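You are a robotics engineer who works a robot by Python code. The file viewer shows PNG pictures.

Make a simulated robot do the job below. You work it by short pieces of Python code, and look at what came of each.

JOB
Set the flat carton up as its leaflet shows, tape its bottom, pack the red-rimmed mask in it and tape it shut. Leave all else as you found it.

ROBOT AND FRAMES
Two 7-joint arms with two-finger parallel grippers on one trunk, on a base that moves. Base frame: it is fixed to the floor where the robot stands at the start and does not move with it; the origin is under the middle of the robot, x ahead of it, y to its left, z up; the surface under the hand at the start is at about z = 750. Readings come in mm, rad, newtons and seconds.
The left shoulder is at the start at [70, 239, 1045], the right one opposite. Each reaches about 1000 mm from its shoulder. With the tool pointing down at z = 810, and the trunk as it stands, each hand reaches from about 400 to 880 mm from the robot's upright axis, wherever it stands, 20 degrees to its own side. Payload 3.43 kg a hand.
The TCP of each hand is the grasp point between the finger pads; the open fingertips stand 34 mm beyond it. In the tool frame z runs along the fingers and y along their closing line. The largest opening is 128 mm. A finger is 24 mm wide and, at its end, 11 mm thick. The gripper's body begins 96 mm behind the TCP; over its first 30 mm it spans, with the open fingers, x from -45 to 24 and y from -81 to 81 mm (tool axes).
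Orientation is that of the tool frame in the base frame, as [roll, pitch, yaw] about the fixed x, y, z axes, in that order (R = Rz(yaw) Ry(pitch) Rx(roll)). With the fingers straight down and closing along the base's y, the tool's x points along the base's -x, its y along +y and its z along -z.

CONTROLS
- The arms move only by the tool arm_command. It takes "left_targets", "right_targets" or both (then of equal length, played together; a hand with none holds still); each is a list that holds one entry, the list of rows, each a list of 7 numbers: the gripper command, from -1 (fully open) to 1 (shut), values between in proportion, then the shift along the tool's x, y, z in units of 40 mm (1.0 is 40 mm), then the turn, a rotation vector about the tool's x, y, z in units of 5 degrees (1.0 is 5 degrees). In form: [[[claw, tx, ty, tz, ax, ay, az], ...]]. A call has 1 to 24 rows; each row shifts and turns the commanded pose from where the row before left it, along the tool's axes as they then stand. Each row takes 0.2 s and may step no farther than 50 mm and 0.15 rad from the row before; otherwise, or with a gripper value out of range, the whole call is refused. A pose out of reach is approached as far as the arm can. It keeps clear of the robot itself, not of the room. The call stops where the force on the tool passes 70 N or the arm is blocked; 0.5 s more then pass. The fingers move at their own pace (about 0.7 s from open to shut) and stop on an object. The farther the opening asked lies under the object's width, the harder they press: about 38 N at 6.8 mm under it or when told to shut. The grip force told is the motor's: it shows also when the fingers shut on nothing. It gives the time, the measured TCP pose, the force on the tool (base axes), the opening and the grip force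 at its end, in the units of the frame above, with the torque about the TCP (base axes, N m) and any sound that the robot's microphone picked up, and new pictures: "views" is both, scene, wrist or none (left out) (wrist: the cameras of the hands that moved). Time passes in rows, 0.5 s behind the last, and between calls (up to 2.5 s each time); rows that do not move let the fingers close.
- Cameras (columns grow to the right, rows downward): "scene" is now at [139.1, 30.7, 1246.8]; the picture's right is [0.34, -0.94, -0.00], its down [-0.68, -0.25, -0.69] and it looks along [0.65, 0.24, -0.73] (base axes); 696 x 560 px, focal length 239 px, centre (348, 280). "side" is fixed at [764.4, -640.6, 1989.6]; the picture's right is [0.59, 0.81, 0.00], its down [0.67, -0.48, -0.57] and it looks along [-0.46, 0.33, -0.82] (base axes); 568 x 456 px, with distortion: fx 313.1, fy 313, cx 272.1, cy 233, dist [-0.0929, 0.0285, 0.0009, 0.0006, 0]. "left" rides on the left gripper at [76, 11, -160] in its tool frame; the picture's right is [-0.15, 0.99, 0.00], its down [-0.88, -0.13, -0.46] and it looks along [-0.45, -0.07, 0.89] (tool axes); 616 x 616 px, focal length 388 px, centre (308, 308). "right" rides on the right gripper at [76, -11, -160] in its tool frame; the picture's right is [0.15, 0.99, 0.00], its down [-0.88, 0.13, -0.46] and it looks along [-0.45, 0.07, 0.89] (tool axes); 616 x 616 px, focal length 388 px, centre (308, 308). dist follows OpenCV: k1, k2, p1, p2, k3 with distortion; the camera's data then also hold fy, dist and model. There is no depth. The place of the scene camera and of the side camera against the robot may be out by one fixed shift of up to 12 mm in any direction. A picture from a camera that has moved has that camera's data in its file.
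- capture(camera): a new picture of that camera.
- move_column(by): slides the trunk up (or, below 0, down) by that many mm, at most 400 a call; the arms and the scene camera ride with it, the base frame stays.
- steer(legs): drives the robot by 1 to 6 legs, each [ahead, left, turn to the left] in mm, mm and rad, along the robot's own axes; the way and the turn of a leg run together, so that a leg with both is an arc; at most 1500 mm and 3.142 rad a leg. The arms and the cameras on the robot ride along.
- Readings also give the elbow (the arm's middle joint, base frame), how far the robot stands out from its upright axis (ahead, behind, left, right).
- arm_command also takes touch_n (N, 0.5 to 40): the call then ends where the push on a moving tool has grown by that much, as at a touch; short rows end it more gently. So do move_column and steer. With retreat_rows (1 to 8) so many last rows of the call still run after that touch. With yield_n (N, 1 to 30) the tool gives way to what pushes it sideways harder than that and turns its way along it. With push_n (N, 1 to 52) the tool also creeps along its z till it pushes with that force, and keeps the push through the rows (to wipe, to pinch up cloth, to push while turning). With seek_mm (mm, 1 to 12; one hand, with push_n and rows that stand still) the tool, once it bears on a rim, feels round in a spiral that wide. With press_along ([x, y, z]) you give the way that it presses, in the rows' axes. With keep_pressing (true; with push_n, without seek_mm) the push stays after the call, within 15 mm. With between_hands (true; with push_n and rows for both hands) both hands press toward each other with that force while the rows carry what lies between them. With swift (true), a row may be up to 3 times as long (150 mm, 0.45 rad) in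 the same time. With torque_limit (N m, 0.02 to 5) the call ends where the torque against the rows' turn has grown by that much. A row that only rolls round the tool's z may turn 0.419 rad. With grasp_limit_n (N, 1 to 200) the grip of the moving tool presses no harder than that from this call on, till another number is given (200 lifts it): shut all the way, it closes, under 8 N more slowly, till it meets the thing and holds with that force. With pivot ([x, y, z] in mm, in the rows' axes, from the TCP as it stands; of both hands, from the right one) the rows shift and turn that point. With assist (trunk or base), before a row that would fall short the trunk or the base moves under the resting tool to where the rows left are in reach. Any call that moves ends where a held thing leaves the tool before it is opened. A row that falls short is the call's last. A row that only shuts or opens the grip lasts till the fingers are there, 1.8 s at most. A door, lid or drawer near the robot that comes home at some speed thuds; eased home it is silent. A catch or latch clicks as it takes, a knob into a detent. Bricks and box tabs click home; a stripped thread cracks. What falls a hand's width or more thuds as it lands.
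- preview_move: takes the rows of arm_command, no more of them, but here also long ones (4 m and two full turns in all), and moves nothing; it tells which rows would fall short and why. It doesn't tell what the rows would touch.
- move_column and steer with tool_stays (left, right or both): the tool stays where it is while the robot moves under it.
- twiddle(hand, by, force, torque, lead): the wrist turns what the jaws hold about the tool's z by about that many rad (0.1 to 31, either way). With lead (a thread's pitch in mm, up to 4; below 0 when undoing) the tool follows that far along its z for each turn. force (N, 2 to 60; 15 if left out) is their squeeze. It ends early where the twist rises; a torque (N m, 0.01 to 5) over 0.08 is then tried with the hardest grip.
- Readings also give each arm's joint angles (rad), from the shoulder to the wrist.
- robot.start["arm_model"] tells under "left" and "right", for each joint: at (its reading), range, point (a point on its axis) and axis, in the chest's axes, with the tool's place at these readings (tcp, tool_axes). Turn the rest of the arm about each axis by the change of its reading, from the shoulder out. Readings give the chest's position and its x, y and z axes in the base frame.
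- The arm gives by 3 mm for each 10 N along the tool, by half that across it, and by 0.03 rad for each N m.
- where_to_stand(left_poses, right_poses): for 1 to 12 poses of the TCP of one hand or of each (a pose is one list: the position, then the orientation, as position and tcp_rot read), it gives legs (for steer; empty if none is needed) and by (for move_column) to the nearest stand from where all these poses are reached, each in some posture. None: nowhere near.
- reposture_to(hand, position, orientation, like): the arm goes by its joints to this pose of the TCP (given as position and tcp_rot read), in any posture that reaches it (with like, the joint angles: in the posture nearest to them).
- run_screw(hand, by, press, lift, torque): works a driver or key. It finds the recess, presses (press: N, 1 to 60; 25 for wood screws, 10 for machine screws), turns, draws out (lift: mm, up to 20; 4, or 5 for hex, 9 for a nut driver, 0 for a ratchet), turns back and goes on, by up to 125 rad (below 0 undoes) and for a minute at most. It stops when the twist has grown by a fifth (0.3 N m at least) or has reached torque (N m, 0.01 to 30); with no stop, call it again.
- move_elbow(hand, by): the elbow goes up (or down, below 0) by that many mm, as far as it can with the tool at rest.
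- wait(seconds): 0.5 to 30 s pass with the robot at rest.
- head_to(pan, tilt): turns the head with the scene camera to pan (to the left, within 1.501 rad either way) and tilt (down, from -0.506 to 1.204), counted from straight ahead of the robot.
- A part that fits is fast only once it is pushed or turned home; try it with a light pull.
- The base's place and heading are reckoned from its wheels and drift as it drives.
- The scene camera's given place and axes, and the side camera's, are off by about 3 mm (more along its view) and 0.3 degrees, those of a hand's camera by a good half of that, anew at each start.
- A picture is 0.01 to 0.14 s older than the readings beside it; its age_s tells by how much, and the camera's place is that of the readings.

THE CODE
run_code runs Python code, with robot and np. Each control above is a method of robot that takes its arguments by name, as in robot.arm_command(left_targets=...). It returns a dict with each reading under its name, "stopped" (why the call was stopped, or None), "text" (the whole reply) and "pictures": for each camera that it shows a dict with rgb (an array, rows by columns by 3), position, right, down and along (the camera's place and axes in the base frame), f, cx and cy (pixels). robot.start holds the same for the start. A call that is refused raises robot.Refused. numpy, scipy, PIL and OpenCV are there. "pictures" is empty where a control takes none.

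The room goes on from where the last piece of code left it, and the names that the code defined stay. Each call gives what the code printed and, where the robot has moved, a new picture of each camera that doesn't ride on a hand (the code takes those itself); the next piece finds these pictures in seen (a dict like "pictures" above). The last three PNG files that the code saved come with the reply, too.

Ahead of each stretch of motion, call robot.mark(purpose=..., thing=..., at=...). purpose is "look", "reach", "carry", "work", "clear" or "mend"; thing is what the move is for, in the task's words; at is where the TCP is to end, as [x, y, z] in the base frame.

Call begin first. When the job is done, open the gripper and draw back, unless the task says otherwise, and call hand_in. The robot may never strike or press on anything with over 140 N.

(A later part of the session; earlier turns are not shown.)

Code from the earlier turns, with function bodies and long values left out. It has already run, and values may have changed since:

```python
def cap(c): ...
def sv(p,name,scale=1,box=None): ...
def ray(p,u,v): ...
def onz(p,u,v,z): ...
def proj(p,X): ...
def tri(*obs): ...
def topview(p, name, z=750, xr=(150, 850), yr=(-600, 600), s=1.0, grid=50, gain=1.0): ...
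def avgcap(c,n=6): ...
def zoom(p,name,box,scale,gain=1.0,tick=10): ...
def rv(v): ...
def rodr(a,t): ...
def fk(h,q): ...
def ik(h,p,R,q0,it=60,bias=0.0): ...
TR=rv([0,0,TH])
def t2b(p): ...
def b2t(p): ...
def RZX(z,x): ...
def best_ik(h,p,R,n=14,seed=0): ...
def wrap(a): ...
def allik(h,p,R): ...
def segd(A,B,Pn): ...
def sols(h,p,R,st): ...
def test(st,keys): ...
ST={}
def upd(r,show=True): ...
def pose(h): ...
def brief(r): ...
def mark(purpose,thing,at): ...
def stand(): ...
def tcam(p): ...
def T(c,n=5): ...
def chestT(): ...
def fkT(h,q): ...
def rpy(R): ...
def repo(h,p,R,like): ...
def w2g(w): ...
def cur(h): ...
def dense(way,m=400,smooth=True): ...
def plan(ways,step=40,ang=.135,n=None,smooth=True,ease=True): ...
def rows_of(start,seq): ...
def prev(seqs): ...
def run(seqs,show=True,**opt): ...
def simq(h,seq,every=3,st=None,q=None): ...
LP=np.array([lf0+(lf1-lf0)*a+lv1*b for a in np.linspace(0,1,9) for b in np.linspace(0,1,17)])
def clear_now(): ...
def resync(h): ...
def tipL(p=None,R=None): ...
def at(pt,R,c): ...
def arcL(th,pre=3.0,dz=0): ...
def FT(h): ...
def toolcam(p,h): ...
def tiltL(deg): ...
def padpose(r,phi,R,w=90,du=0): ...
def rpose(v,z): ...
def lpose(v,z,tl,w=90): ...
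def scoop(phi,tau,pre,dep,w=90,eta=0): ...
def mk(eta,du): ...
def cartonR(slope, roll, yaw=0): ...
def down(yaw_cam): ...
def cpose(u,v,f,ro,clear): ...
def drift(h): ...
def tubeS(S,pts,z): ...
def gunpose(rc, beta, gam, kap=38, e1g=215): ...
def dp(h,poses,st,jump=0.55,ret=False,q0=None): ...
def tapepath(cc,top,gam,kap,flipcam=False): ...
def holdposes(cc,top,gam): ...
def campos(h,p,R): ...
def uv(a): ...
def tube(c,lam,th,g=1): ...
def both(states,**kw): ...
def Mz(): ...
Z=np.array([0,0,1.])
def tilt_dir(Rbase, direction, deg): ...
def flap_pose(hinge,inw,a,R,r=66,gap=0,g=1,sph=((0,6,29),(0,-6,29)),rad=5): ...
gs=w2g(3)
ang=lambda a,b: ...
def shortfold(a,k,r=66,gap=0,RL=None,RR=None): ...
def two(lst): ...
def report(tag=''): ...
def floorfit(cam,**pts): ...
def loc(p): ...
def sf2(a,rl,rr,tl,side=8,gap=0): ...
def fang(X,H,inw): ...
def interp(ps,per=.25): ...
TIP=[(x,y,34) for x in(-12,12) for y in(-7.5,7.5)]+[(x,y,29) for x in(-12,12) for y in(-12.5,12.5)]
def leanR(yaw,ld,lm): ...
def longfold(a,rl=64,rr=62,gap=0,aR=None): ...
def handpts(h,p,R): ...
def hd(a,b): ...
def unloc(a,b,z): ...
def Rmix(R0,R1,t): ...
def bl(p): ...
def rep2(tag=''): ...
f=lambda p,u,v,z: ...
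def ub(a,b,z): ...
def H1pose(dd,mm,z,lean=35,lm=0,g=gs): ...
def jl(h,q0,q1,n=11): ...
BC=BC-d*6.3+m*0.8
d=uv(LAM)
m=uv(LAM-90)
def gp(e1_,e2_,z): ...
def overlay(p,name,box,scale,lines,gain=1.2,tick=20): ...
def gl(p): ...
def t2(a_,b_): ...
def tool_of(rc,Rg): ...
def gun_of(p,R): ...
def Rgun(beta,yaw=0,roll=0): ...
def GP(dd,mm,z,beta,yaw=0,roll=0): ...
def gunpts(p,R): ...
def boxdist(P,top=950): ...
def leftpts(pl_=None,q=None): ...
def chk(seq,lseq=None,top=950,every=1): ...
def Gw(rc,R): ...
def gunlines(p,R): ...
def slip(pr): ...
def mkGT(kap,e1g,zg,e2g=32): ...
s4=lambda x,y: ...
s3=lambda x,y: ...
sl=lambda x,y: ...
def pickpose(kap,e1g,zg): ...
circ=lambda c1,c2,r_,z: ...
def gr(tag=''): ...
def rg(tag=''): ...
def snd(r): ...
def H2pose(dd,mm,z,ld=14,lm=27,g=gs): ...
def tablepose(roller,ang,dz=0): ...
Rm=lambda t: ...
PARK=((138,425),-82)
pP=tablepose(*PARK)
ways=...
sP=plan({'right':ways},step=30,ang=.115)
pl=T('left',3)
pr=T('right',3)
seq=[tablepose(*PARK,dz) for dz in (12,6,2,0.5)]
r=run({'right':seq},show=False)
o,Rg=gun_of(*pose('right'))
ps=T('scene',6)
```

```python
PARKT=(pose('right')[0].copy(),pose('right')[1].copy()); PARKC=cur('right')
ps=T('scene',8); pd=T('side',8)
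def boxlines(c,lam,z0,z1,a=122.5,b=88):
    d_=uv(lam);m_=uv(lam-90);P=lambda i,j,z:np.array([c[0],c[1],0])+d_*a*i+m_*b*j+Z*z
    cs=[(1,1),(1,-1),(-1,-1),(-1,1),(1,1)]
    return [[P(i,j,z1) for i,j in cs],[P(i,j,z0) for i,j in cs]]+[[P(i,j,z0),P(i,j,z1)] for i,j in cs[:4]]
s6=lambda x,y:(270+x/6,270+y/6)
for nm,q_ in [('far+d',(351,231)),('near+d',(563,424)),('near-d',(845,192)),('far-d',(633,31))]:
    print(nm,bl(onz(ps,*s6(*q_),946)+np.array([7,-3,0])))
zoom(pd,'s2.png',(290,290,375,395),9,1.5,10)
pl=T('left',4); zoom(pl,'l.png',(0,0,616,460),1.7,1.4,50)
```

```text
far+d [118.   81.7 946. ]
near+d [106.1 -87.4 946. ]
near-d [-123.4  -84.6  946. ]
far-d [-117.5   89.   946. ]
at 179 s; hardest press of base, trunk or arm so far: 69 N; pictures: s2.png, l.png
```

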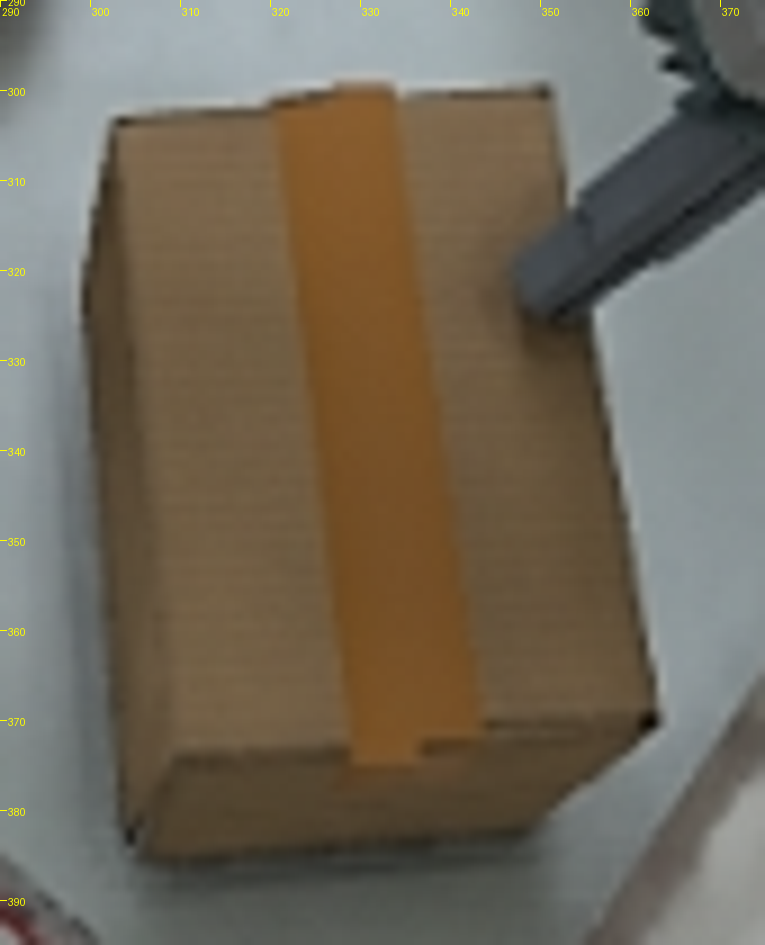

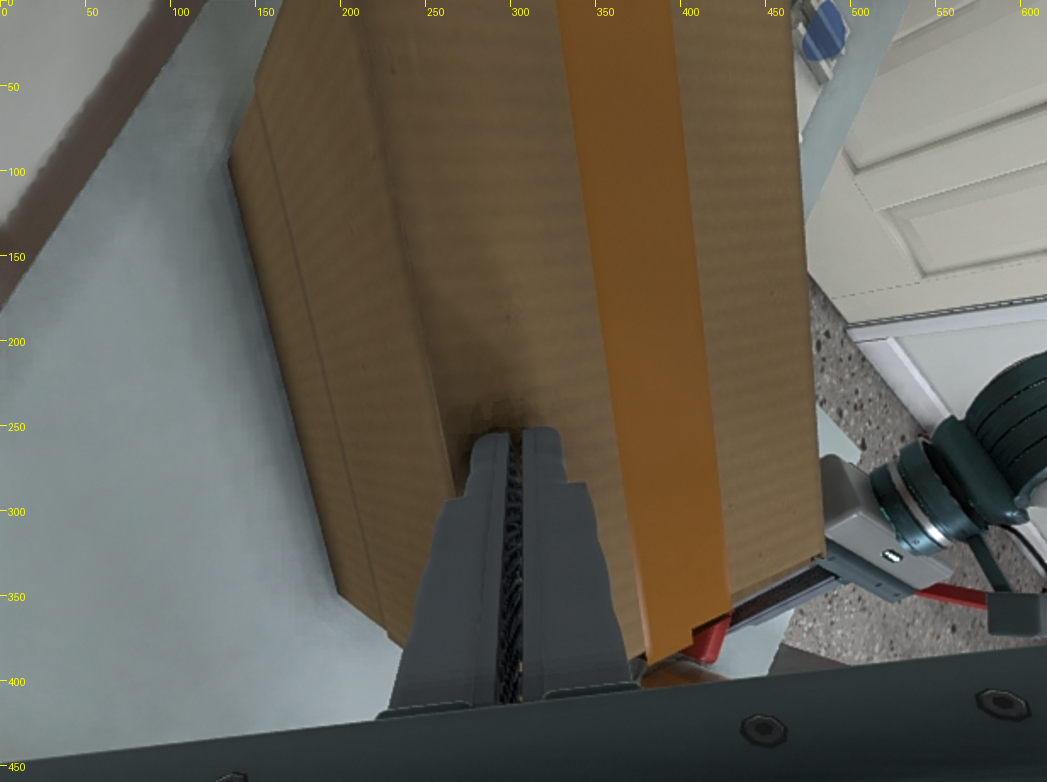

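```python
s_=1.7
A_=[bl(onz(pl,x/s_,y/s_,z)) for x,y,z in [(228,163,750.5),(337,593,750.5),(254,79,836),(387,634,836),(362,0,946),(455,495,946),(790,0,946),(825,555,946)]]
for a_ in A_: print(a_)
def flipposes(c0,lam0,c1,lam1,sgn,n=20,sq=5,psi=15,spread=76,zs=853.,lift=80,ldl=35,lml=33):
    """pivot path; returns list of (left,right) poses"""
    ze=750.5+(948-zs); out=[]
    for t in np.linspace(0,1,n+1):
        ph=np.pi*np.clip((t-.1)/.8,0,1); ph=np.pi*(0.5-0.5*np.cos(ph))*.5+ph*.5
        w=0.5-0.5*np.cos(np.pi*t); lam=lam0+(lam1-lam0)*w; d_=uv(lam);m_=uv(lam-90)
        h=lift*np.sin(np.pi*t)**.6 if 0<t<1 else 0
        c=np.array([*(np.array(c0)*(1-w)+np.array(c1)*w),zs+(ze-zs)*w+h])+(d_*18-m_*10)*np.sin(np.pi*t)
        Rb=rv(m_*sgn*ph)
        Rr=Rb@RZX(m_,Z); Rr=Rr@rv([0,-np.radians(psi)*np.cos(ph),0])
        offs=np.array([Rr@np.array([x,0,34.]) for x in(-12,12)]); tipc=Rr@np.array([0,0,34.])
        pr_=c-m_*(88-sq)-tipc-m_*((offs-tipc)@m_).max()
        Rl=RZX(-Z-d_*np.tan(np.radians(ldl))-m_*np.tan(np.radians(lml)),m_)
        offs=np.array([Rl@np.array(x,float) for x in TIP]); k_=(offs@m_).argmin()
        out.append(((c+m_*(88-sq)-offs[k_],Rl,gs),(pr_,Rr,w2g(spread)),c,Rb,lam,TIP[k_]))
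    return out
st=list(stand()); st[3]=1350
for sgn in (1,-1):
    F_=flipposes((406,182),132.5,(392,195),124,sgn)
    print('sgn',sgn,'pitch',F_[0][1][1][:,2],F_[-1][1][1][:,2],F_[0][5]); simq('right',[x[1] for x in F_],4,st=st,q=[0.5,0.6,-1.2,1.8,0.3,-0.9,2.0])
simq('left',[x[0] for x in F_],5,st=st)
```

```text
[-119.2   95.6  750.5]
[115.2  89.5 750.5]
[-122.8   95.7  836. ]
[117.2  89.1 836. ]
[-97.5  91.5 946. ]
[ 38.5  89.7 946. ]
[-118.8  -84.9  946. ]
[108.2 -90.9 946. ]
sgn 1 pitch [ 0.7  0.7 -0.3] [ 0.8  0.5 -0.3] (-12, 7.5, 34)
   0 [318. 102. 862.] [0.24, 0.68, -0.92, 1.74, 0.94, -0.06, 2.81] m0.19 E [-105. -253. 1016.] W [150. -52. 923.] cl605 JUMP
   4 [306. 107. 919.] [0.13, 0.65, -0.67, 1.9, 1.15, -0.29, 2.82] m0.19 E [-136. -242. 1002.] W [145. -57. 976.] cl617 
   8 [294. 115. 930.] [-0.0, 0.53, -0.51, 1.85, 1.84, -0.32, 2.83] m0.18 E [-174. -198.  972.] W [130. -54. 944.] cl611 
   9 [291. 120. 930.] [-0.05, 0.47, -0.48, 1.85, 1.89, -0.29, 2.96] m0.04 E [-191. -176.  961.] W [117. -40. 934.] cl597 
   11 [285. 127. 929.] [-0.06, 0.49, -0.6, 1.91, 1.21, -0.02, -2.17] m0.60 E [-199. -179.  962.] W [ 89.  -4. 932.] cl566 JUMP
   12 [282. 130. 928.] [-0.16, 0.34, -0.43, 1.96, 0.91, -0.19, -1.76] m0.56 E [-233. -120.  942.] W [ 80.  10. 942.] cl555 
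   16 [284. 133. 913.] [-0.2, 0.16, -0.25, 2.02, 0.75, -0.57, -0.91] m0.49 E [-242.  -49.  928.] W [ 87.  15. 970.] cl555 
   20 [293. 128. 854.] [-0.18, 0.14, -0.21, 1.83, 1.04, -0.55, -0.99] m0.54 E [-231.  -43.  926.] W [104.   1. 915.] cl556 
sgn -1 pitch [ 0.7  0.7 -0.3] [ 0.8  0.5 -0.3] (-12, 7.5, 34)
   0 [318. 102. 862.] [0.24, 0.68, -0.92, 1.74, 0.94, -0.06, 2.81] m0.19 E [-105. -253. 1016.] W [150. -52. 923.] cl605 JUMP
   4 [303. 110. 919.] [0.02, 0.55, -0.57, 1.96, 0.7, -0.34, 2.64] m0.37 E [-167. -205.  976.] W [122. -31. 976.] cl595 
   8 [289. 121. 930.] [-0.06, 0.49, -0.58, 1.94, 0.47, -0.09, 1.96] m0.57 E [-197. -181.  963.] W [ 92.  -8. 944.] cl571 
   12 [287. 124. 928.] [0.13, 0.68, -0.83, 1.88, 0.31, 0.06, 1.31] m0.63 E [-140. -249. 1006.] W [115. -37. 942.] cl596 
   13 [286. 125. 926.] [0.14, 0.68, -0.82, 1.91, 1.02, -0.03, 0.38] m0.60 E [-138. -252. 1009.] W [117. -37. 954.] cl597 JUMP
   16 [286. 129. 913.] [0.01, 0.55, -0.63, 1.98, 0.55, -0.31, 0.16] m0.53 E [-172. -205.  975.] W [107. -13. 970.] cl579 
   20 [293. 128. 854.] [-0.06, 0.42, -0.55, 1.83, 0.65, -0.26, -0.34] m0.68 E [-194. -154.  951.] W [104.   1. 915.] cl556 
   0 [473. 271. 869.] [1.23, 0.48, -1.86, 1.09, -0.74, 0.68, 0.73] m0.71 E [ 245.  614. 1211.] W [ 474.  434. 1039.] cl108 JUMP
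   5 [467. 267. 941.] [1.36, 0.54, -1.87, 1.26, -0.81, 0.69, 0.88] m0.69 E [ 250.  638. 1259.] W [ 472.  430. 1112.] cl155 
   10 [454. 280. 945.] [1.36, 0.58, -1.87, 1.3, -0.8, 0.72, 0.84] m0.69 E [ 245.  652. 1262.] W [ 467.  443. 1116.] cl152 
   15 [466. 269. 936.] [1.34, 0.51, -1.87, 1.18, -0.74, 0.8, 0.73] m0.70 E [ 254.  626. 1254.] W [ 487.  431. 1107.] cl155 
   20 [472. 273. 861.] [1.22, 0.42, -1.85, 0.94, -0.67, 0.85, 0.54] m0.72 E [ 249.  589. 1202.] W [ 497.  434. 1032.] cl111
at 179 s; hardest press of base, trunk or arm so far: 69 N; pictures: none, as the robot has not moved
```

```python
st=list(stand()); st[3]=1345
print('mask'); simq('left',[(np.array([465,645,785.]),down(y_),0) for y_ in(90,-90)],1,st=st,q=[1.2,0.7,-1.8,1.1,-1.2,1.2,0.5])
print('into box'); simq('left',[(np.array([392,195,795.]),down(y_),0) for y_ in(124,-56)],1,st=st,q=[1.2,0.3,-1.8,1.1,-1.2,1.2,0.5])
BCs,ds,ms=BC,d,m
for lam in (120,124):
    BC=np.array([392,195,0.]);d=uv(lam);m=uv(lam-90); print('tape',lam)
    simq('right',[GP(a_,0,z_-84,b_) for a_,z_,b_ in [(-135,895,86),(-110,962,80),(0,962,70),(60,962,56),(120,958,44),(134,940,41),(134,900,42)]],1,st=st,q=[1.09, 0.7, -1.34, 1.64, 1.02, -0.64, 0.15])
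    print('H1'); simq('left',[H1pose(95,0,864,32)],1,st=st)
BC,d,m=BCs,ds,ms
```

```text
mask
   0 [465. 645. 785.] [1.22, 0.74, -1.91, 0.99, -1.47, 0.94, 1.94] m0.65 E [ 198.  714. 1217.] W [ 465.  645. 1021.] cl66 JUMP
   1 [465. 645. 785.] [1.22, 0.74, -1.91, 0.99, -1.47, 0.94, -1.21] m0.65 E [ 198.  714. 1217.] W [ 465.  645. 1021.] cl66 JUMP
into box
   0 [392. 195. 795.] [1.27, 0.11, -2.0, 1.14, -1.68, 1.04, -2.89] m0.11 E [ 266.  456. 1205.] W [ 392.  195. 1031.] cl193 JUMP
   1 [392. 195. 795.] [1.23, 0.12, -1.92, 1.14, -1.74, 1.09, 0.24] m0.52 E [ 261.  462. 1191.] W [ 392.  195. 1031.] cl179 JUMP
tape 120
   0 [ 461.   56. 1020.] [1.06, 0.75, -1.35, 1.86, 0.64, -0.81, 0.65] m0.66 E [  87. -289. 1189.] W [ 299.  -26. 1170.] cl364 
   1 [ 438.   97. 1088.] [1.11, 0.68, -1.28, 2.03, 0.58, -1.1, 0.69] m0.48 E [ 111. -269. 1198.] W [ 267.   28. 1236.] cl373 
   2 [ 365.  223. 1084.] [1.09, 0.37, -1.4, 2.17, 0.28, -1.55, 0.82] m0.34 E [ 168. -154. 1159.] W [ 181.  177. 1226.] cl334 
   3 [ 310.  318. 1069.] [1.08, 0.06, -1.6, 2.1, 0.07, -1.87, 0.82] m0.13 E [ 193.  -25. 1144.] W [ 111.  300. 1194.] cl319 
   4 [ 261.  402. 1043.] [0.78, -0.18, -1.57, 1.89, -0.36, -1.98, 0.43] m0.03 E [ 116.   88. 1051.] W [  50.  405. 1147.] cl226 
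   5 [ 250.  422. 1018.] [0.75, -0.22, -1.64, 1.8, -0.41, -1.96, 0.45] m0.05 E [ 103.  106. 1044.] W [  36.  429. 1116.] cl219 
   6 [251. 419. 980.] [0.72, -0.2, -1.67, 1.75, -0.42, -1.89, 0.52] m0.11 E [  94.   96. 1032.] W [  38.  425. 1081.] cl207 
H1
   0 [341. 284. 899.] [1.1, 0.72, -1.65, 1.94, -2.29, 0.83, 0.45] m0.57 E [ 190.  707. 1187.] W [ 278.  392. 1099.] cl111 JUMP
tape 124
   0 [ 471.   61. 1020.] [1.08, 0.74, -1.35, 1.8, 0.74, -0.75, 0.51] m0.71 E [  92. -286. 1191.] W [ 314.  -32. 1170.] cl366 
   1 [ 445.  100. 1088.] [1.11, 0.69, -1.27, 1.99, 0.64, -1.03, 0.59] m0.52 E [ 111. -271. 1199.] W [ 279.   20. 1236.] cl374 
   2 [ 363.  221. 1084.] [1.08, 0.41, -1.38, 2.18, 0.31, -1.48, 0.76] m0.33 E [ 161. -168. 1158.] W [ 183.  162. 1226.] cl333 
   3 [ 302.  312. 1069.] [1.01, 0.11, -1.54, 2.16, 0.02, -1.83, 0.69] m0.18 E [ 176.  -42. 1117.] W [ 104.  280. 1194.] cl292 
   4 [ 247.  393. 1043.] [0.83, -0.14, -1.64, 1.98, -0.3, -1.98, 0.48] m0.03 E [ 132.   68. 1062.] W [  36.  381. 1147.] cl237 
   5 [ 235.  411. 1018.] [0.8, -0.18, -1.71, 1.9, -0.35, -1.98, 0.49] m0.03 E [ 119.   87. 1054.] W [  20.  404. 1116.] cl229 
   6 [236. 409. 980.] [0.77, -0.15, -1.74, 1.84, -0.37, -1.9, 0.56] m0.10 E [ 110.   76. 1041.] W [  23.  400. 1081.] cl216 
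H1
   0 [334. 280. 899.] [1.1, 0.71, -1.66, 1.97, -2.37, 0.87, 0.6] m0.49 E [ 192.  703. 1185.] W [ 265.  384. 1099.] cl115 JUMP
at 179 s; hardest press of base, trunk or arm so far: 69 N; pictures: none, as the robot has not moved
```

```python
def bestm(h,p,R,st,cond):
    o=sols(h,p,R,st)
    if o is None: return -1,None
    Q,E,W,M,cl=o; ok=cond(Q)&(cl[None]>20); Mm=np.where(ok,M,-1); k=np.unravel_index(Mm.argmax(),Mm.shape); return Mm[k],Q[k]
res=[]
for tz in (1345,1385):
  st=list(stand()); st[3]=tz
  for cu in (375,395):
    for cv in (155,170,185):
      for lam in (122,127,132,137):
        BC=np.array([cu,cv,0.]);d=uv(lam);m=uv(lam-90)
        cr=(BC-d*122-m*88)[1]; um=gunpts(*GP(-150,0,811,82)[:2])[:,0].max()
        mm=[bestm('right',*GP(a_,0,z_-84,b_)[:2],st,lambda Q:(Q[...,5]<0)&(Q[...,2]>-1.9)&(np.abs(Q[...,4])<1.6)&(Q[...,2]<-1.2))[0] for a_,z_,b_ in [(-135,895,86),(20,962,66),(70,960,54),(120,958,44),(130,940,41)]]
        ml=bestm('left',*H1pose(95,0,864,32)[:2],st,lambda Q:(Q[...,5]>0)&(Q[...,2]<-1.6))[0]
        res.append((min(mm),ml,tz,cu,cv,lam,round(cr),round(um),np.round(mm,2).tolist()))
BC,d,m=BCs,ds,ms
for x in sorted(res,key=lambda x:-x[0])[:24]: print(np.round(x[0],2),np.round(x[1],2),*x[2:])
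```

```text
0.33 0.38 1385 395 185 127 35 562 [0.82, 0.34, 0.36, 0.33, 0.33]
0.32 0.38 1385 395 170 127 20 562 [0.83, 0.32, 0.35, 0.36, 0.35]
0.31 0.47 1385 395 155 122 5 546 [0.76, 0.33, 0.32, 0.32, 0.31]
0.31 0.3 1385 395 185 132 35 578 [0.9, 0.32, 0.31, 0.4, 0.4]
0.3 0.37 1385 395 155 127 5 562 [0.83, 0.3, 0.32, 0.38, 0.38]
0.29 0.47 1385 395 170 122 20 546 [0.75, 0.35, 0.31, 0.3, 0.29]
0.29 0.34 1385 375 185 127 35 542 [0.75, 0.29, 0.34, 0.32, 0.32]
0.28 0.29 1385 395 170 132 20 578 [0.9, 0.3, 0.28, 0.38, 0.43]
0.28 0.43 1385 375 170 122 20 526 [0.69, 0.3, 0.3, 0.28, 0.28]
0.28 0.42 1385 375 155 122 5 526 [0.69, 0.28, 0.28, 0.32, 0.3]
0.27 0.33 1385 375 170 127 20 542 [0.76, 0.27, 0.31, 0.35, 0.34]
0.27 0.25 1385 375 185 132 35 558 [0.82, 0.27, 0.27, 0.36, 0.38]
0.26 0.29 1385 395 155 132 5 578 [0.91, 0.29, 0.26, 0.34, 0.42]
0.26 0.48 1385 395 185 122 35 546 [0.75, 0.37, 0.3, 0.27, 0.26]
0.26 0.42 1345 395 155 127 5 562 [0.78, 0.26, 0.26, 0.33, 0.33]
0.25 0.36 1345 395 185 132 35 578 [0.84, 0.27, 0.25, 0.34, 0.34]
0.25 0.23 1385 395 185 137 37 591 [0.98, 0.31, 0.25, 0.32, 0.39]
0.25 0.32 1385 375 155 127 5 542 [0.76, 0.25, 0.28, 0.38, 0.34]
0.25 0.42 1385 375 185 122 35 526 [0.68, 0.32, 0.3, 0.27, 0.25]
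0.25 0.43 1345 395 170 127 20 562 [0.77, 0.28, 0.25, 0.3, 0.3]
0.24 0.25 1385 375 170 132 20 558 [0.83, 0.25, 0.24, 0.35, 0.39]
0.24 0.43 1345 395 185 127 35 562 [0.77, 0.29, 0.24, 0.27, 0.28]
0.23 0.23 1385 395 170 137 22 591 [0.98, 0.29, 0.23, 0.29, 0.36]
0.23 0.35 1345 395 170 132 20 578 [0.85, 0.26, 0.23, 0.31, 0.37]
at 179 s; hardest press of base, trunk or arm so far: 69 N; pictures: none, as the robot has not moved
```

```python
BC=BC-d*3.0+m*1.5; LAM=132.8; d=uv(LAM); m=uv(LAM-90); print(BC)
C1=(395,182); L1=127
F_=flipposes(BC[:2],LAM,C1,L1,-1,sq=0)
l0,r0=F_[0][0],F_[0][1]
lpre=(l0[0]+m*16+Z*55,l0[1],gs); rpre=(r0[0]-m*22+Z*55,r0[1],r0[2])
pR,RR_=cur('right'); pL,RL=cur('left')
G50=w2g(50)
s=plan({'right':[(pR-RR_[:,2]*40+Z*25,RR_,G50),(np.array([215,135,890.]),Rmix(RR_,rpre[1],.6),w2g(66)),rpre],
        'left':[(pL+Z*26+m*8,RL,gs),(ub(25,128,1000),Rmix(RL,lpre[1],.4),gs),(ub(24,128,955),Rmix(RL,lpre[1],.85),gs),lpre]},step=30,ang=.115)
s={'right':[(pR,RR_,G50)]+s['right'],'left':[(pL+Z*4,RL,gs)]+s['left']}
GPARK=gunpts(*PARKT)
def chk2(s,top=950,every=1,obst=None):
    for i,(a_,b_) in enumerate(zip(s['left'],s['right'])):
        if i%every and i!=len(s['left'])-1: continue
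        Lp=handpts('left',*a_[:2]);Rp=handpts('right',*b_[:2])
        print(i,'L',np.round(a_[0]),'box %.0f umax %.0f leaf %.0f'%(boxdist(Lp,top),Lp[:,0].max(),np.linalg.norm(Lp[:,None]-LP[None],axis=-1).min()),'| R',np.round(b_[0]),'box %.0f gun %.0f zmin %.0f'%(boxdist(Rp,top),np.linalg.norm(Rp[:,None]-GPARK[None],axis=-1).min(),Rp[:,2].min()),'| hands',hd(a_,b_))
chk2(s); prev(s); simq('right',s['right'],3); simq('left',s['left'],4)
```

```text
[406.5 183.6   0. ]
0 L [441. 273. 978.] box -7 umax 572 leaf 276 | R [133. 215. 788.] box 49 gun 8 zmin 757 | hands 280
1 L [443. 275. 988.] box 3 umax 575 leaf 278 | R [133. 210. 801.] box 53 gun 6 zmin 770 | hands 284
2 L [ 451.  280. 1000.] box 16 umax 585 leaf 277 | R [134. 200. 826.] box 59 gun 13 zmin 795 | hands 290
3 L [ 461.  284. 1000.] box 20 umax 599 leaf 270 | R [137. 187. 847.] box 68 gun 23 zmin 817 | hands 298
4 L [ 471.  286. 1000.] box 25 umax 611 leaf 265 | R [144. 177. 858.] box 82 gun 33 zmin 828 | hands 316
5 L [ 479.  288. 1000.] box 30 umax 619 leaf 260 | R [154. 168. 867.] box 89 gun 44 zmin 837 | hands 329
6 L [ 483.  289. 1000.] box 32 umax 622 leaf 253 | R [167. 160. 873.] box 76 gun 51 zmin 844 | hands 340
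7 L [484. 289. 999.] box 30 umax 620 leaf 244 | R [181. 153. 878.] box 64 gun 58 zmin 850 | hands 347
8 L [484. 289. 994.] box 27 umax 616 leaf 236 | R [197. 145. 883.] box 57 gun 70 zmin 856 | hands 353
9 L [484. 289. 985.] box 22 umax 614 leaf 228 | R [212. 137. 889.] box 51 gun 85 zmin 862 | hands 337
10 L [484. 289. 975.] box 18 umax 611 leaf 222 | R [229. 126. 895.] box 46 gun 103 zmin 870 | hands 321
11 L [484. 288. 963.] box 12 umax 607 leaf 218 | R [247. 115. 902.] box 41 gun 113 zmin 878 | hands 307
12 L [484. 288. 951.] box 13 umax 601 leaf 217 | R [267. 103. 908.] box 35 gun 113 zmin 886 | hands 295
13 L [487. 287. 933.] box 16 umax 597 leaf 219 | R [288.  91. 914.] box 29 gun 116 zmin 894 | hands 280
14 L [489. 287. 924.] box 18 umax 594 leaf 217 | R [299.  84. 917.] box 26 gun 118 zmin 897 | hands 273
rows 15 | every row is in reach
   0 [133. 215. 788.] [0.0, 0.17, -0.48, 1.6, 0.83, -1.38, 1.73] m0.57 E [-159.  -56. 1015.] W [154.  66. 970.] cl494 
   3 [137. 187. 847.] [-0.02, 0.19, -0.38, 1.79, 0.85, -1.53, 1.8] m0.47 E [-169.  -64. 1016.] W [ 154.   35. 1027.] cl535 
   6 [167. 160. 873.] [-0.11, 0.19, -0.22, 1.83, 0.98, -1.37, 1.81] m0.59 E [-204.  -66. 1016.] W [ 130.  -17. 1024.] cl588 
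   9 [212. 137. 889.] [-0.14, 0.17, -0.12, 1.79, 1.12, -1.15, 1.82] m0.57 E [-217.  -61. 1016.] W [ 120.  -47. 1005.] cl615 
   12 [267. 103. 908.] [-0.13, 0.16, -0.07, 1.72, 1.28, -0.92, 1.82] m0.56 E [-214.  -59. 1016.] W [123. -66. 988.] cl631 
   14 [299.  84. 917.] [-0.11, 0.16, -0.06, 1.67, 1.37, -0.79, 1.81] m0.56 E [-204.  -59. 1015.] W [132. -70. 978.] cl632 
   0 [441. 273. 978.] [1.27, 0.42, -1.78, 1.05, -0.97, 1.03, -0.33] m0.79 E [ 257.  588. 1311.] W [ 498.  397. 1171.] cl224 
   4 [ 471.  286. 1000.] [1.28, 0.43, -1.76, 0.96, -0.88, 1.07, -0.17] m0.81 E [ 258.  589. 1318.] W [ 522.  424. 1185.] cl231 
   8 [484. 289. 994.] [1.25, 0.45, -1.75, 0.95, -0.81, 0.98, 0.18] m0.82 E [ 252.  600. 1309.] W [ 517.  443. 1169.] cl214 
   12 [484. 288. 951.] [1.18, 0.46, -1.74, 0.96, -0.79, 0.83, 0.53] m0.82 E [ 240.  606. 1281.] W [ 494.  450. 1122.] cl173 
   14 [489. 287. 924.] [1.13, 0.44, -1.74, 0.91, -0.77, 0.78, 0.63] m0.83 E [ 236.  596. 1264.] W [ 489.  450. 1094.] cl155
at 179 s; hardest press of base, trunk or arm so far: 69 N; pictures: scene, side
```

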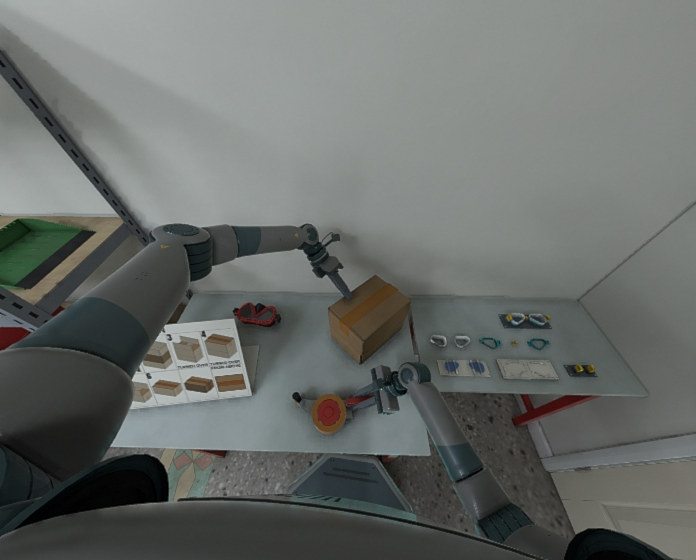

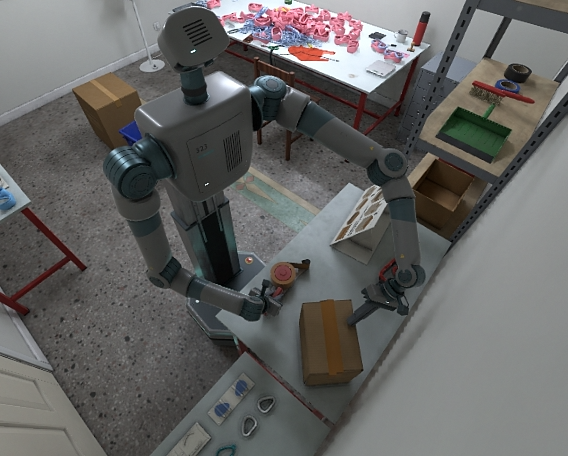

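```python
def Rleft(d_,m_,ld,lm,yaw):
    z=-Z-d_*np.tan(np.radians(ld))-m_*np.tan(np.radians(lm)); R=RZX(z,m_); return R@rv([0,0,np.radians(yaw)])
st=list(stand()); st[3]=1385; res=[]
for ld in (35,42,48,54):
  for lm in (24,30,36,42):
    for yaw in (0,25,50,75,100,130,180):
        R=Rleft(d,m,ld,lm,yaw); offs=np.array([R@np.array(x,float) for x in TIP]); k_=(offs@m).argmin(); c=ub(0,0,853)
        p=c+m*88-offs[k_]; P_=handpts('left',p,R)[:-16]; P_=np.r_[P_,p+np.array([(x,y,-6) for x in(-12,12) for y in(-20,20)],float)@R.T]
        q_=P_-c; rad=np.hypot(q_@d,q_[:,2]); cl=np.maximum(q_@m-88,rad-162)
        mg,qq=bestm('left',p,R,st,lambda Q:(Q[...,5]>0)&(Q[...,2]<-1.5)&(Q[...,2]>-2.1))
        res.append((round(cl[:-4].min()),round(cl[-4:].min()),round(P_[:,0].max()),round(mg,2),ld,lm,yaw,TIP[k_],np.round(R[:,0],2).tolist(),np.round(qq,2).tolist() if qq is not None else None))
for x in res:
    if x[0]>=25 and x[1]>=6 and x[2]<=560 and x[3]>.4: print(x)
print(np.round(RL[:,0],2))
```

```text
(27, 14, 544, np.float64(0.91), 35, 24, 180, (12, -7.5, 34), [-0.82, -0.49, 0.28], [1.06, 0.51, -1.57, 1.17, -1.3, 0.65, -2.07])
(29, 13, 537, np.float64(0.88), 42, 24, 180, (12, 7.5, 34), [-0.84, -0.49, 0.23], [1.03, 0.54, -1.57, 1.22, -1.29, 0.51, -2.13])
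(28, 16, 548, np.float64(0.64), 42, 30, 180, (12, 7.5, 34), [-0.85, -0.43, 0.29], [1.03, 0.51, -1.56, 1.12, -1.06, 0.61, -2.36])
(44, 19, 551, np.float64(0.44), 42, 36, 180, (12, -7.5, 34), [-0.86, -0.36, 0.35], [1.01, 0.48, -1.54, 0.99, -0.88, 0.73, -2.57])
(26, 11, 524, np.float64(0.8), 48, 24, 180, (12, 7.5, 34), [-0.85, -0.5, 0.19], [0.99, 0.57, -1.56, 1.27, -1.26, 0.39, -2.21])
(27, 14, 527, np.float64(0.5), 48, 30, 180, (12, -7.5, 34), [-0.87, -0.44, 0.24], [0.97, 0.56, -1.54, 1.18, -0.99, 0.48, -2.5])
[ 0.7 -0.6  0.2]
at 179 s; hardest press of base, trunk or arm so far: 69 N; pictures: none, as the robot has not moved
```

```python
for x in res:
    if x[6] in (50,75,100,130) and x[0]>=15 and x[1]>=4 and x[2]<=578 and x[3]>.3: print(x)
```

```text
(19, 15, 578, np.float64(0.71), 42, 42, 130, (12, 12.5, 29), [-0.17, -0.61, 0.78], [1.02, 0.38, -1.54, 0.75, -0.73, 0.92, -1.87])
at 179 s; hardest press of base, trunk or arm so far: 69 N; pictures: none, as the robot has not moved
```

```python
def flipposes(c0,lam0,c1,lam1,sgn=-1,n=20,sq=5,psi=15,spread=76,zs=853.,lift=80,ze=None):
    ze=750.5+(948-zs) if ze is None else ze; out=[]
    for t in np.linspace(0,1,n+1):
        ph=np.pi*np.clip((t-.1)/.8,0,1); ph=np.pi*(0.5-0.5*np.cos(ph))*.4+ph*.6
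        w=0.5-0.5*np.cos(np.pi*t); lam=lam0+(lam1-lam0)*w; d_=uv(lam);m_=uv(lam-90)
        h=lift*np.sin(np.pi*t)**.7 if 0<t<1 else 0
        c=np.array([*(np.array(c0)*(1-w)+np.array(c1)*w),zs+(ze-zs)*w+h])+(d_*10-m_*4)*np.sin(np.pi*t)
        Rb=rv(m_*sgn*ph)
        Rr=Rb@RZX(m_,Z); Rr=Rr@rv([0,-np.radians(psi)*np.cos(ph),0])
        offs=np.array([Rr@np.array([x,0,34.]) for x in(-12,12)]); tipc=Rr@np.array([0,0,34.])
        pr_=c-m_*(88-sq)-tipc-m_*((offs-tipc)@m_).max()
        Rl=Rleft(d_,m_,42,29,166); nt=Rl.T@(-m_); v_=np.array([0,nt[1],nt[2]]); cp=np.array([12*np.sign(nt[0]),7.5*np.sign(nt[1]),29])+5*v_/np.linalg.norm(v_)
        out.append(((c+m_*(88-sq)-Rl@cp,Rl,gs),(pr_,Rr,w2g(spread)),c,Rb,lam,cp,nt))
    return out
F_=flipposes(BC[:2],LAM,C1,L1,sq=0); print(F_[0][5],F_[0][6])
l0,r0=F_[0][0],F_[0][1]
lpre=(l0[0]+m*16+Z*55,l0[1],gs); rpre=(r0[0]-m*22+Z*55,r0[1],r0[2])
s=plan({'right':[(pR-RR_[:,2]*40+Z*25,RR_,G50),(np.array([215,135,890.]),Rmix(RR_,rpre[1],.6),w2g(66)),rpre],
        'left':[(pL+Z*24+d*6,Rmix(RL,lpre[1],.05),gs),(ub(52,112,1002),Rmix(RL,lpre[1],.55),gs),(ub(36,132,968),Rmix(RL,lpre[1],.9),gs),lpre]},step=30,ang=.135)
s={'right':[(pR,RR_,G50)]+s['right'],'left':[(pL+Z*4,RL,gs)]+s['left']}
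chk2(s); prev(s); ql=simq('left',s['left'],4)
print('flip')
def boxcorners(c,Rb,lam,zs=853):
    d_=uv(lam);m_=uv(lam-90); return np.array([c+Rb@(d_*a_+m_*b_+Z*z_) for a_ in(-123,123) for b_ in(-88,88) for z_ in(750.5-zs,948-zs)])
for x in F_[::2]:
    B_=boxcorners(*x[2:5]); Rp=handpts('right',*x[1][:2]); Lp=handpts('left',*x[0][:2])
    print('box zmin %.0f umax %.0f | R gun %.0f zmin %.0f | L umax %.0f leaf %.0f'%(B_[:,2].min(),B_[:,0].max(),np.linalg.norm(Rp[:,None]-GPARK[None],axis=-1).min(),Rp[:,2].min(),Lp[:,0].max(),np.linalg.norm(Lp[:,None]-LP[None],axis=-1).min()))
simq('left',[x[0] for x in F_],5,st=st,q=ql); simq('right',[x[1] for x in F_],3,st=st,q=[-0.11, 0.16, -0.06, 1.67, 1.37, -0.79, 1.81])
```

```text
[12.  10.  33.3] [0.9 0.2 0.4]
0 L [441. 273. 978.] box -7 umax 572 leaf 276 | R [133. 215. 788.] box 49 gun 8 zmin 757 | hands 280
1 L [438. 275. 988.] box 3 umax 566 leaf 277 | R [133. 211. 798.] box 52 gun 3 zmin 768 | hands 279
2 L [437. 280. 999.] box 13 umax 551 leaf 280 | R [134. 202. 819.] box 57 gun 12 zmin 789 | hands 277
3 L [ 438.  284. 1000.] box 15 umax 542 leaf 276 | R [135. 193. 840.] box 62 gun 19 zmin 809 | hands 275
4 L [ 440.  288. 1001.] box 18 umax 541 leaf 271 | R [140. 182. 853.] box 76 gun 28 zmin 823 | hands 285
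5 L [ 443.  291. 1001.] box 22 umax 540 leaf 264 | R [148. 173. 863.] box 88 gun 38 zmin 832 | hands 292
6 L [ 446.  294. 1002.] box 23 umax 538 leaf 250 | R [159. 165. 870.] box 83 gun 47 zmin 840 | hands 298
7 L [ 449.  296. 1002.] box 22 umax 535 leaf 236 | R [173. 157. 875.] box 71 gun 54 zmin 846 | hands 307
8 L [ 453.  298. 1002.] box 22 umax 533 leaf 225 | R [187. 150. 880.] box 61 gun 62 zmin 852 | hands 313
9 L [ 457.  298. 1001.] box 22 umax 539 leaf 215 | R [202. 143. 885.] box 54 gun 75 zmin 858 | hands 303
10 L [461. 299. 996.] box 23 umax 544 leaf 205 | R [217. 134. 891.] box 50 gun 91 zmin 865 | hands 294
11 L [467. 299. 988.] box 18 umax 549 leaf 199 | R [234. 123. 897.] box 45 gun 108 zmin 873 | hands 289
12 L [473. 300. 978.] box 14 umax 554 leaf 196 | R [252. 112. 903.] box 39 gun 113 zmin 880 | hands 285
13 L [480. 299. 966.] box 18 umax 559 leaf 199 | R [271. 101. 909.] box 34 gun 113 zmin 888 | hands 284
14 L [489. 287. 943.] box 17 umax 565 leaf 194 | R [290.  90. 914.] box 29 gun 117 zmin 894 | hands 276
15 L [494. 280. 931.] box 16 umax 568 leaf 192 | R [299.  84. 917.] box 26 gun 118 zmin 897 | hands 272
rows 16 | every row is in reach
   0 [441. 273. 978.] [1.27, 0.42, -1.78, 1.05, -0.97, 1.03, -0.33] m0.79 E [ 257.  588. 1311.] W [ 498.  397. 1171.] cl224 
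   4 [ 440.  288. 1001.] [1.31, 0.53, -1.78, 1.26, -1.11, 0.9, -0.56] m0.79 E [ 248.  632. 1331.] W [ 469.  412. 1199.] cl231 
   8 [ 453.  298. 1002.] [1.29, 0.6, -1.78, 1.36, -1.2, 0.73, -0.99] m0.79 E [ 236.  659. 1330.] W [ 449.  434. 1195.] cl216 
   12 [473. 300. 978.] [1.21, 0.61, -1.76, 1.29, -1.08, 0.58, -1.66] m0.81 E [ 226.  663. 1304.] W [ 446.  455. 1153.] cl178 
   15 [494. 280. 931.] [1.13, 0.5, -1.75, 1.07, -0.8, 0.55, -2.26] m0.74 E [ 227.  623. 1266.] W [ 460.  449. 1094.] cl144 
flip
box zmin 750 umax 555 | R gun 68 zmin 842 | L umax 556 leaf 173
box zmin 785 umax 551 | R gun 94 zmin 877 | L umax 553 leaf 181
box zmin 775 umax 564 | R gun 91 zmin 874 | L umax 551 leaf 187
box zmin 764 umax 568 | R gun 87 zmin 857 | L umax 549 leaf 193
box zmin 771 umax 556 | R gun 86 zmin 842 | L umax 548 leaf 198
box zmin 806 umax 525 | R gun 95 zmin 848 | L umax 548 leaf 200
box zmin 772 umax 551 | R gun 97 zmin 850 | L umax 549 leaf 200
box zmin 766 umax 558 | R gun 112 zmin 845 | L umax 551 leaf 199
box zmin 776 umax 550 | R gun 115 zmin 838 | L umax 553 leaf 196
box zmin 786 umax 537 | R gun 98 zmin 827 | L umax 556 leaf 192
box zmin 750 umax 539 | R gun 64 zmin 792 | L umax 559 leaf 188
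   0 [482. 270. 876.] [1.13, 0.51, -1.76, 1.12, -0.84, 0.51, -2.21] m0.79 E [ 227.  625. 1212.] W [ 449.  438. 1039.] cl99 
   5 [475. 272. 938.] [1.22, 0.59, -1.77, 1.3, -0.98, 0.51, -2.01] m0.80 E [ 230.  655. 1251.] W [ 444.  440. 1100.] cl135 
   10 [471. 270. 953.] [1.25, 0.59, -1.77, 1.32, -0.97, 0.55, -2.02] m0.80 E [ 232.  657. 1260.] W [ 446.  440. 1115.] cl146 
   15 [473. 265. 933.] [1.22, 0.55, -1.77, 1.24, -0.89, 0.58, -2.14] m0.80 E [ 234.  643. 1247.] W [ 454.  436. 1095.] cl136 
   20 [479. 260. 869.] [1.12, 0.46, -1.76, 1.02, -0.75, 0.62, -2.37] m0.63 E [ 231.  604. 1206.] W [ 463.  431. 1031.] cl103 
   0 [316.  99. 862.] [-0.08, 0.11, -0.05, 1.64, 1.32, -0.81, 1.81] m0.51 E [-188.  -40.  958.] W [148. -56. 923.] cl608 
   3 [309. 103. 907.] [-0.11, 0.12, -0.07, 1.81, 1.19, -0.8, 1.88] m0.52 E [-202.  -41.  959.] W [136. -46. 967.] cl606 
   6 [301. 108. 926.] [-0.17, 0.12, -0.13, 1.86, 1.21, -0.6, 1.35] m0.53 E [-229.  -40.  961.] W [109. -23. 965.] cl587 
   9 [297. 110. 930.] [-0.17, 0.11, -0.1, 1.77, 1.62, -0.62, 0.28] m0.52 E [-228.  -37.  960.] W [109. -32. 933.] cl590 
   12 [297. 107. 927.] [-0.12, 0.11, -0.02, 1.73, 1.57, -0.85, -0.38] m0.51 E [-207.  -38.  959.] W [130. -60. 940.] cl616 
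   15 [294. 107. 916.] [-0.13, 0.11, -0.04, 1.82, 1.29, -0.85, -0.76] m0.51 E [-210.  -40.  959.] W [128. -53. 966.] cl613 
   18 [294. 109. 890.] [-0.17, 0.12, -0.11, 1.81, 1.16, -0.69, -1.12] m0.52 E [-226.  -39.  960.] W [112. -29. 951.] cl589 
   20 [296. 107. 854.] [-0.16, 0.11, -0.11, 1.7, 1.28, -0.65, -1.28] m0.51 E [-221.  -37.  959.] W [114. -30. 915.] cl585
at 179 s; hardest press of base, trunk or arm so far: 69 N; pictures: scene, side
```

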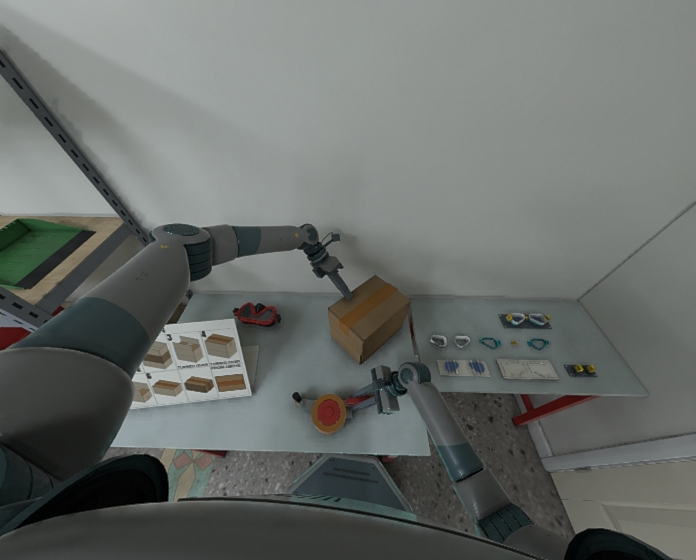

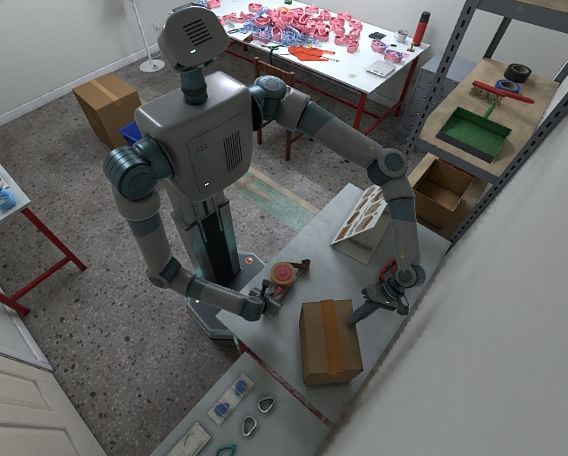

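```python
mark('clear','tape gun',pR-RR_[:,2]*40+Z*25)
r=run({'right':[(pR,RR_,G50)]},show=False); print(ST['right_gripper_width'],FT('right'))
mark('reach','carton',r0[0])
r=run({h:v[1:] for h,v in s.items()},show=False); snd(r)
r=upd(robot.move_column(by=-55)); resync('left'); resync('right'); print(stand()); clear_now()
ps=T('scene',6); zoom(ps,'s1.png',(250,240,470,450),4.5,1.3,10)
pr=T('right',4); zoom(pr,'r.png',(0,0,616,460),1.6,1.3,50)
pl=T('left',4); zoom(pl,'l.png',(0,0,616,460),1.6,1.3,50)
```

```text
49.9 [0.1 0.8 0.3]
t 184.6 stopped: None
  left [494.7 280.6 881. ] z [0.14, -0.71, -0.69] x [-0.7, -0.56, 0.43] F [ 0.8  0.3 -0.6] T [0.02, -0.0, -0.03] w 3.2 g 0.2 
     q [1.0, 0.5, -1.46, 1.09, -1.15, 0.65, -2.09] E [ 207.  631. 1180.]
  right [298.1  83.  860.3] z [0.71, 0.65, -0.27] x [0.2, 0.18, 0.96] F [-0.9  0.5  0.8] T [-0.03, -0.01, -0.03] w 75.6 g 0.0 
     q [-0.11, 0.04, 0.08, 1.68, 1.29, -0.94, 1.76] E [-204.   -9.  959.]
   hardest press of base, trunk or arm so far: 69 N | stops so far: 1
(np.float64(-234.8197975058513), np.float64(249.82598483606736), np.float64(-0.09589280275926285), np.float64(1389.2))
leaflet clearance left 135.0 82.0
at 185 s; hardest press of base, trunk or arm so far: 69 N; pictures: scene, side, s1.png, r.png, l.png
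```

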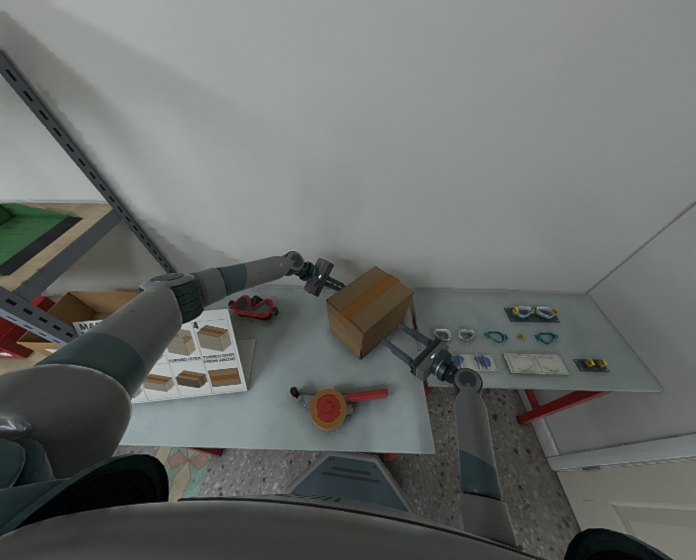

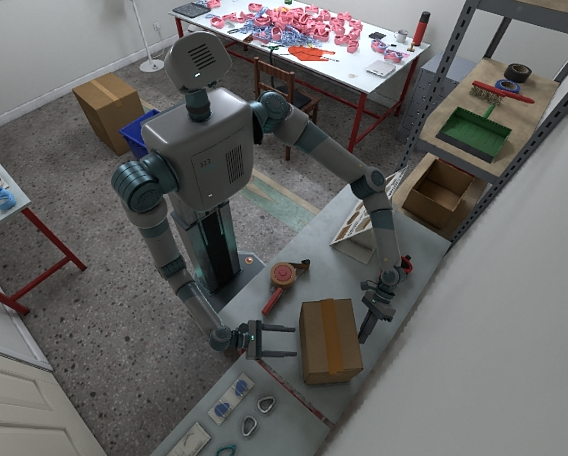

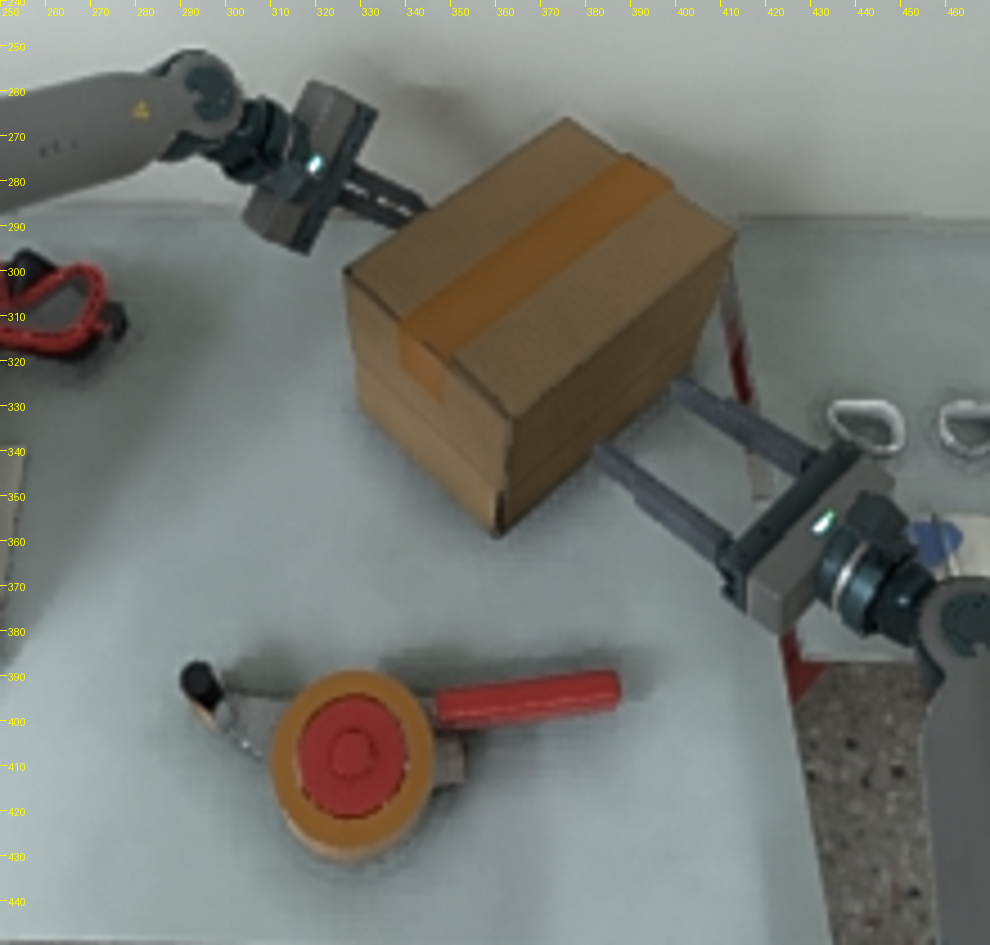

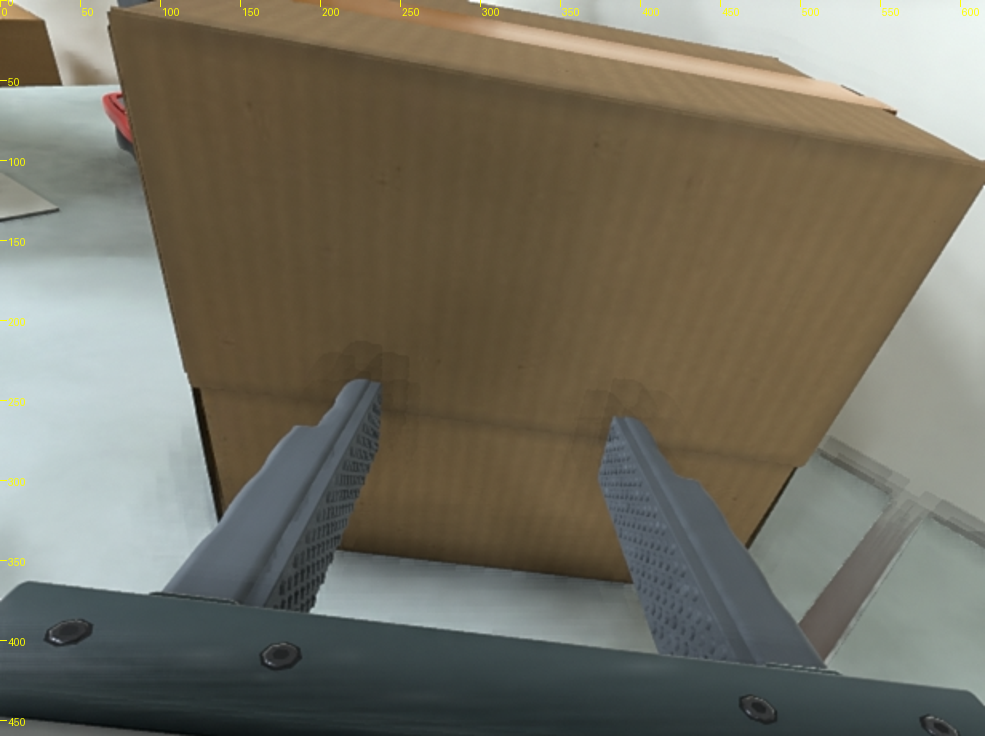

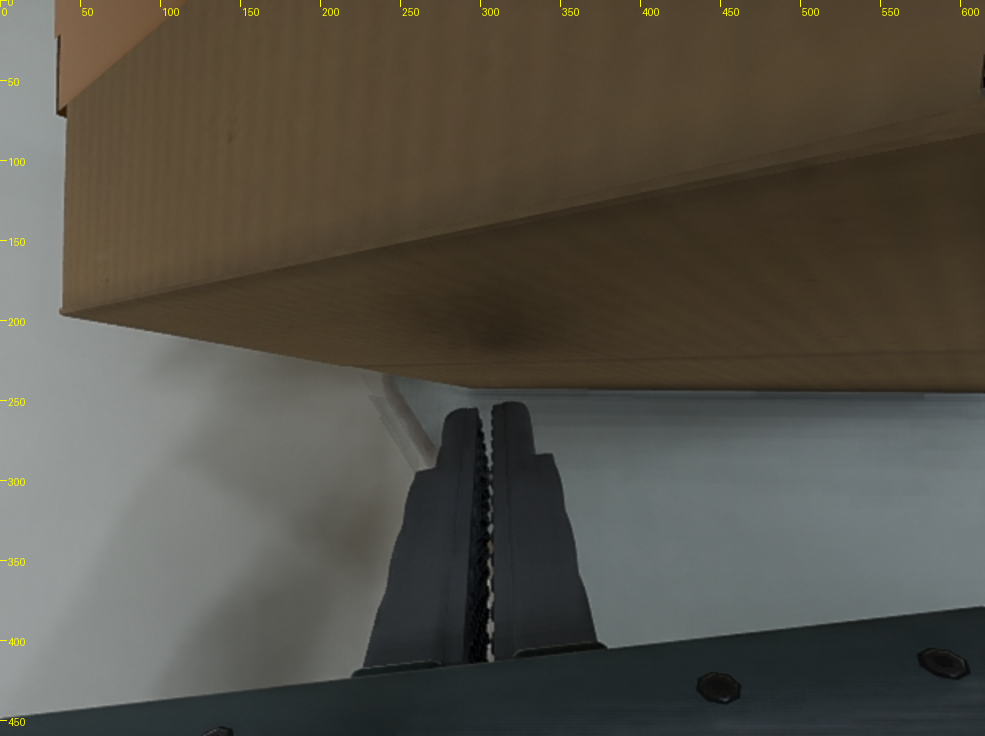

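```python
s_=1.6
print('near',[bl(onz(pr,x/s_,y/s_,z)).tolist() for x,y,z in [(189,378,835),(806,462,835),(337,549,750.5),(632,582,750.5),(110,14,946),(980,170,946)]])
print('far',[bl(onz(pl,x/s_,y/s_,z)).tolist() for x,y,z in [(60,313,946),(985,133,946),(470,387,750.5),(985,393,750.5),(985,352,835)]])
for h in('left','right'): print(bl(pose(h)[0]))
print(bl(l0[0]),bl(r0[0]))
```

```text
near [[115.3, -84.3, 835.0], [-128.7, -83.5, 835.0], [61.7, -86.5, 750.5], [-81.5, -84.7, 750.5], [112.4, -89.4, 946.0], [-119.4, -92.7, 946.0]]
far [[-130.4, 90.9, 946.0], [119.6, 90.8, 946.0], [-117.1, 92.3, 750.5], [114.9, 91.1, 750.5], [117.0, 91.4, 835.0]]
[ 11.2 130.6 881. ]
[  -0.2 -147.9  860.3]
[ 11.9 113.7 876.5] [  -0.  -123.9  861.8]
at 185 s; hardest press of base, trunk or arm so far: 69 N; pictures: none, as the robot has not moved
```

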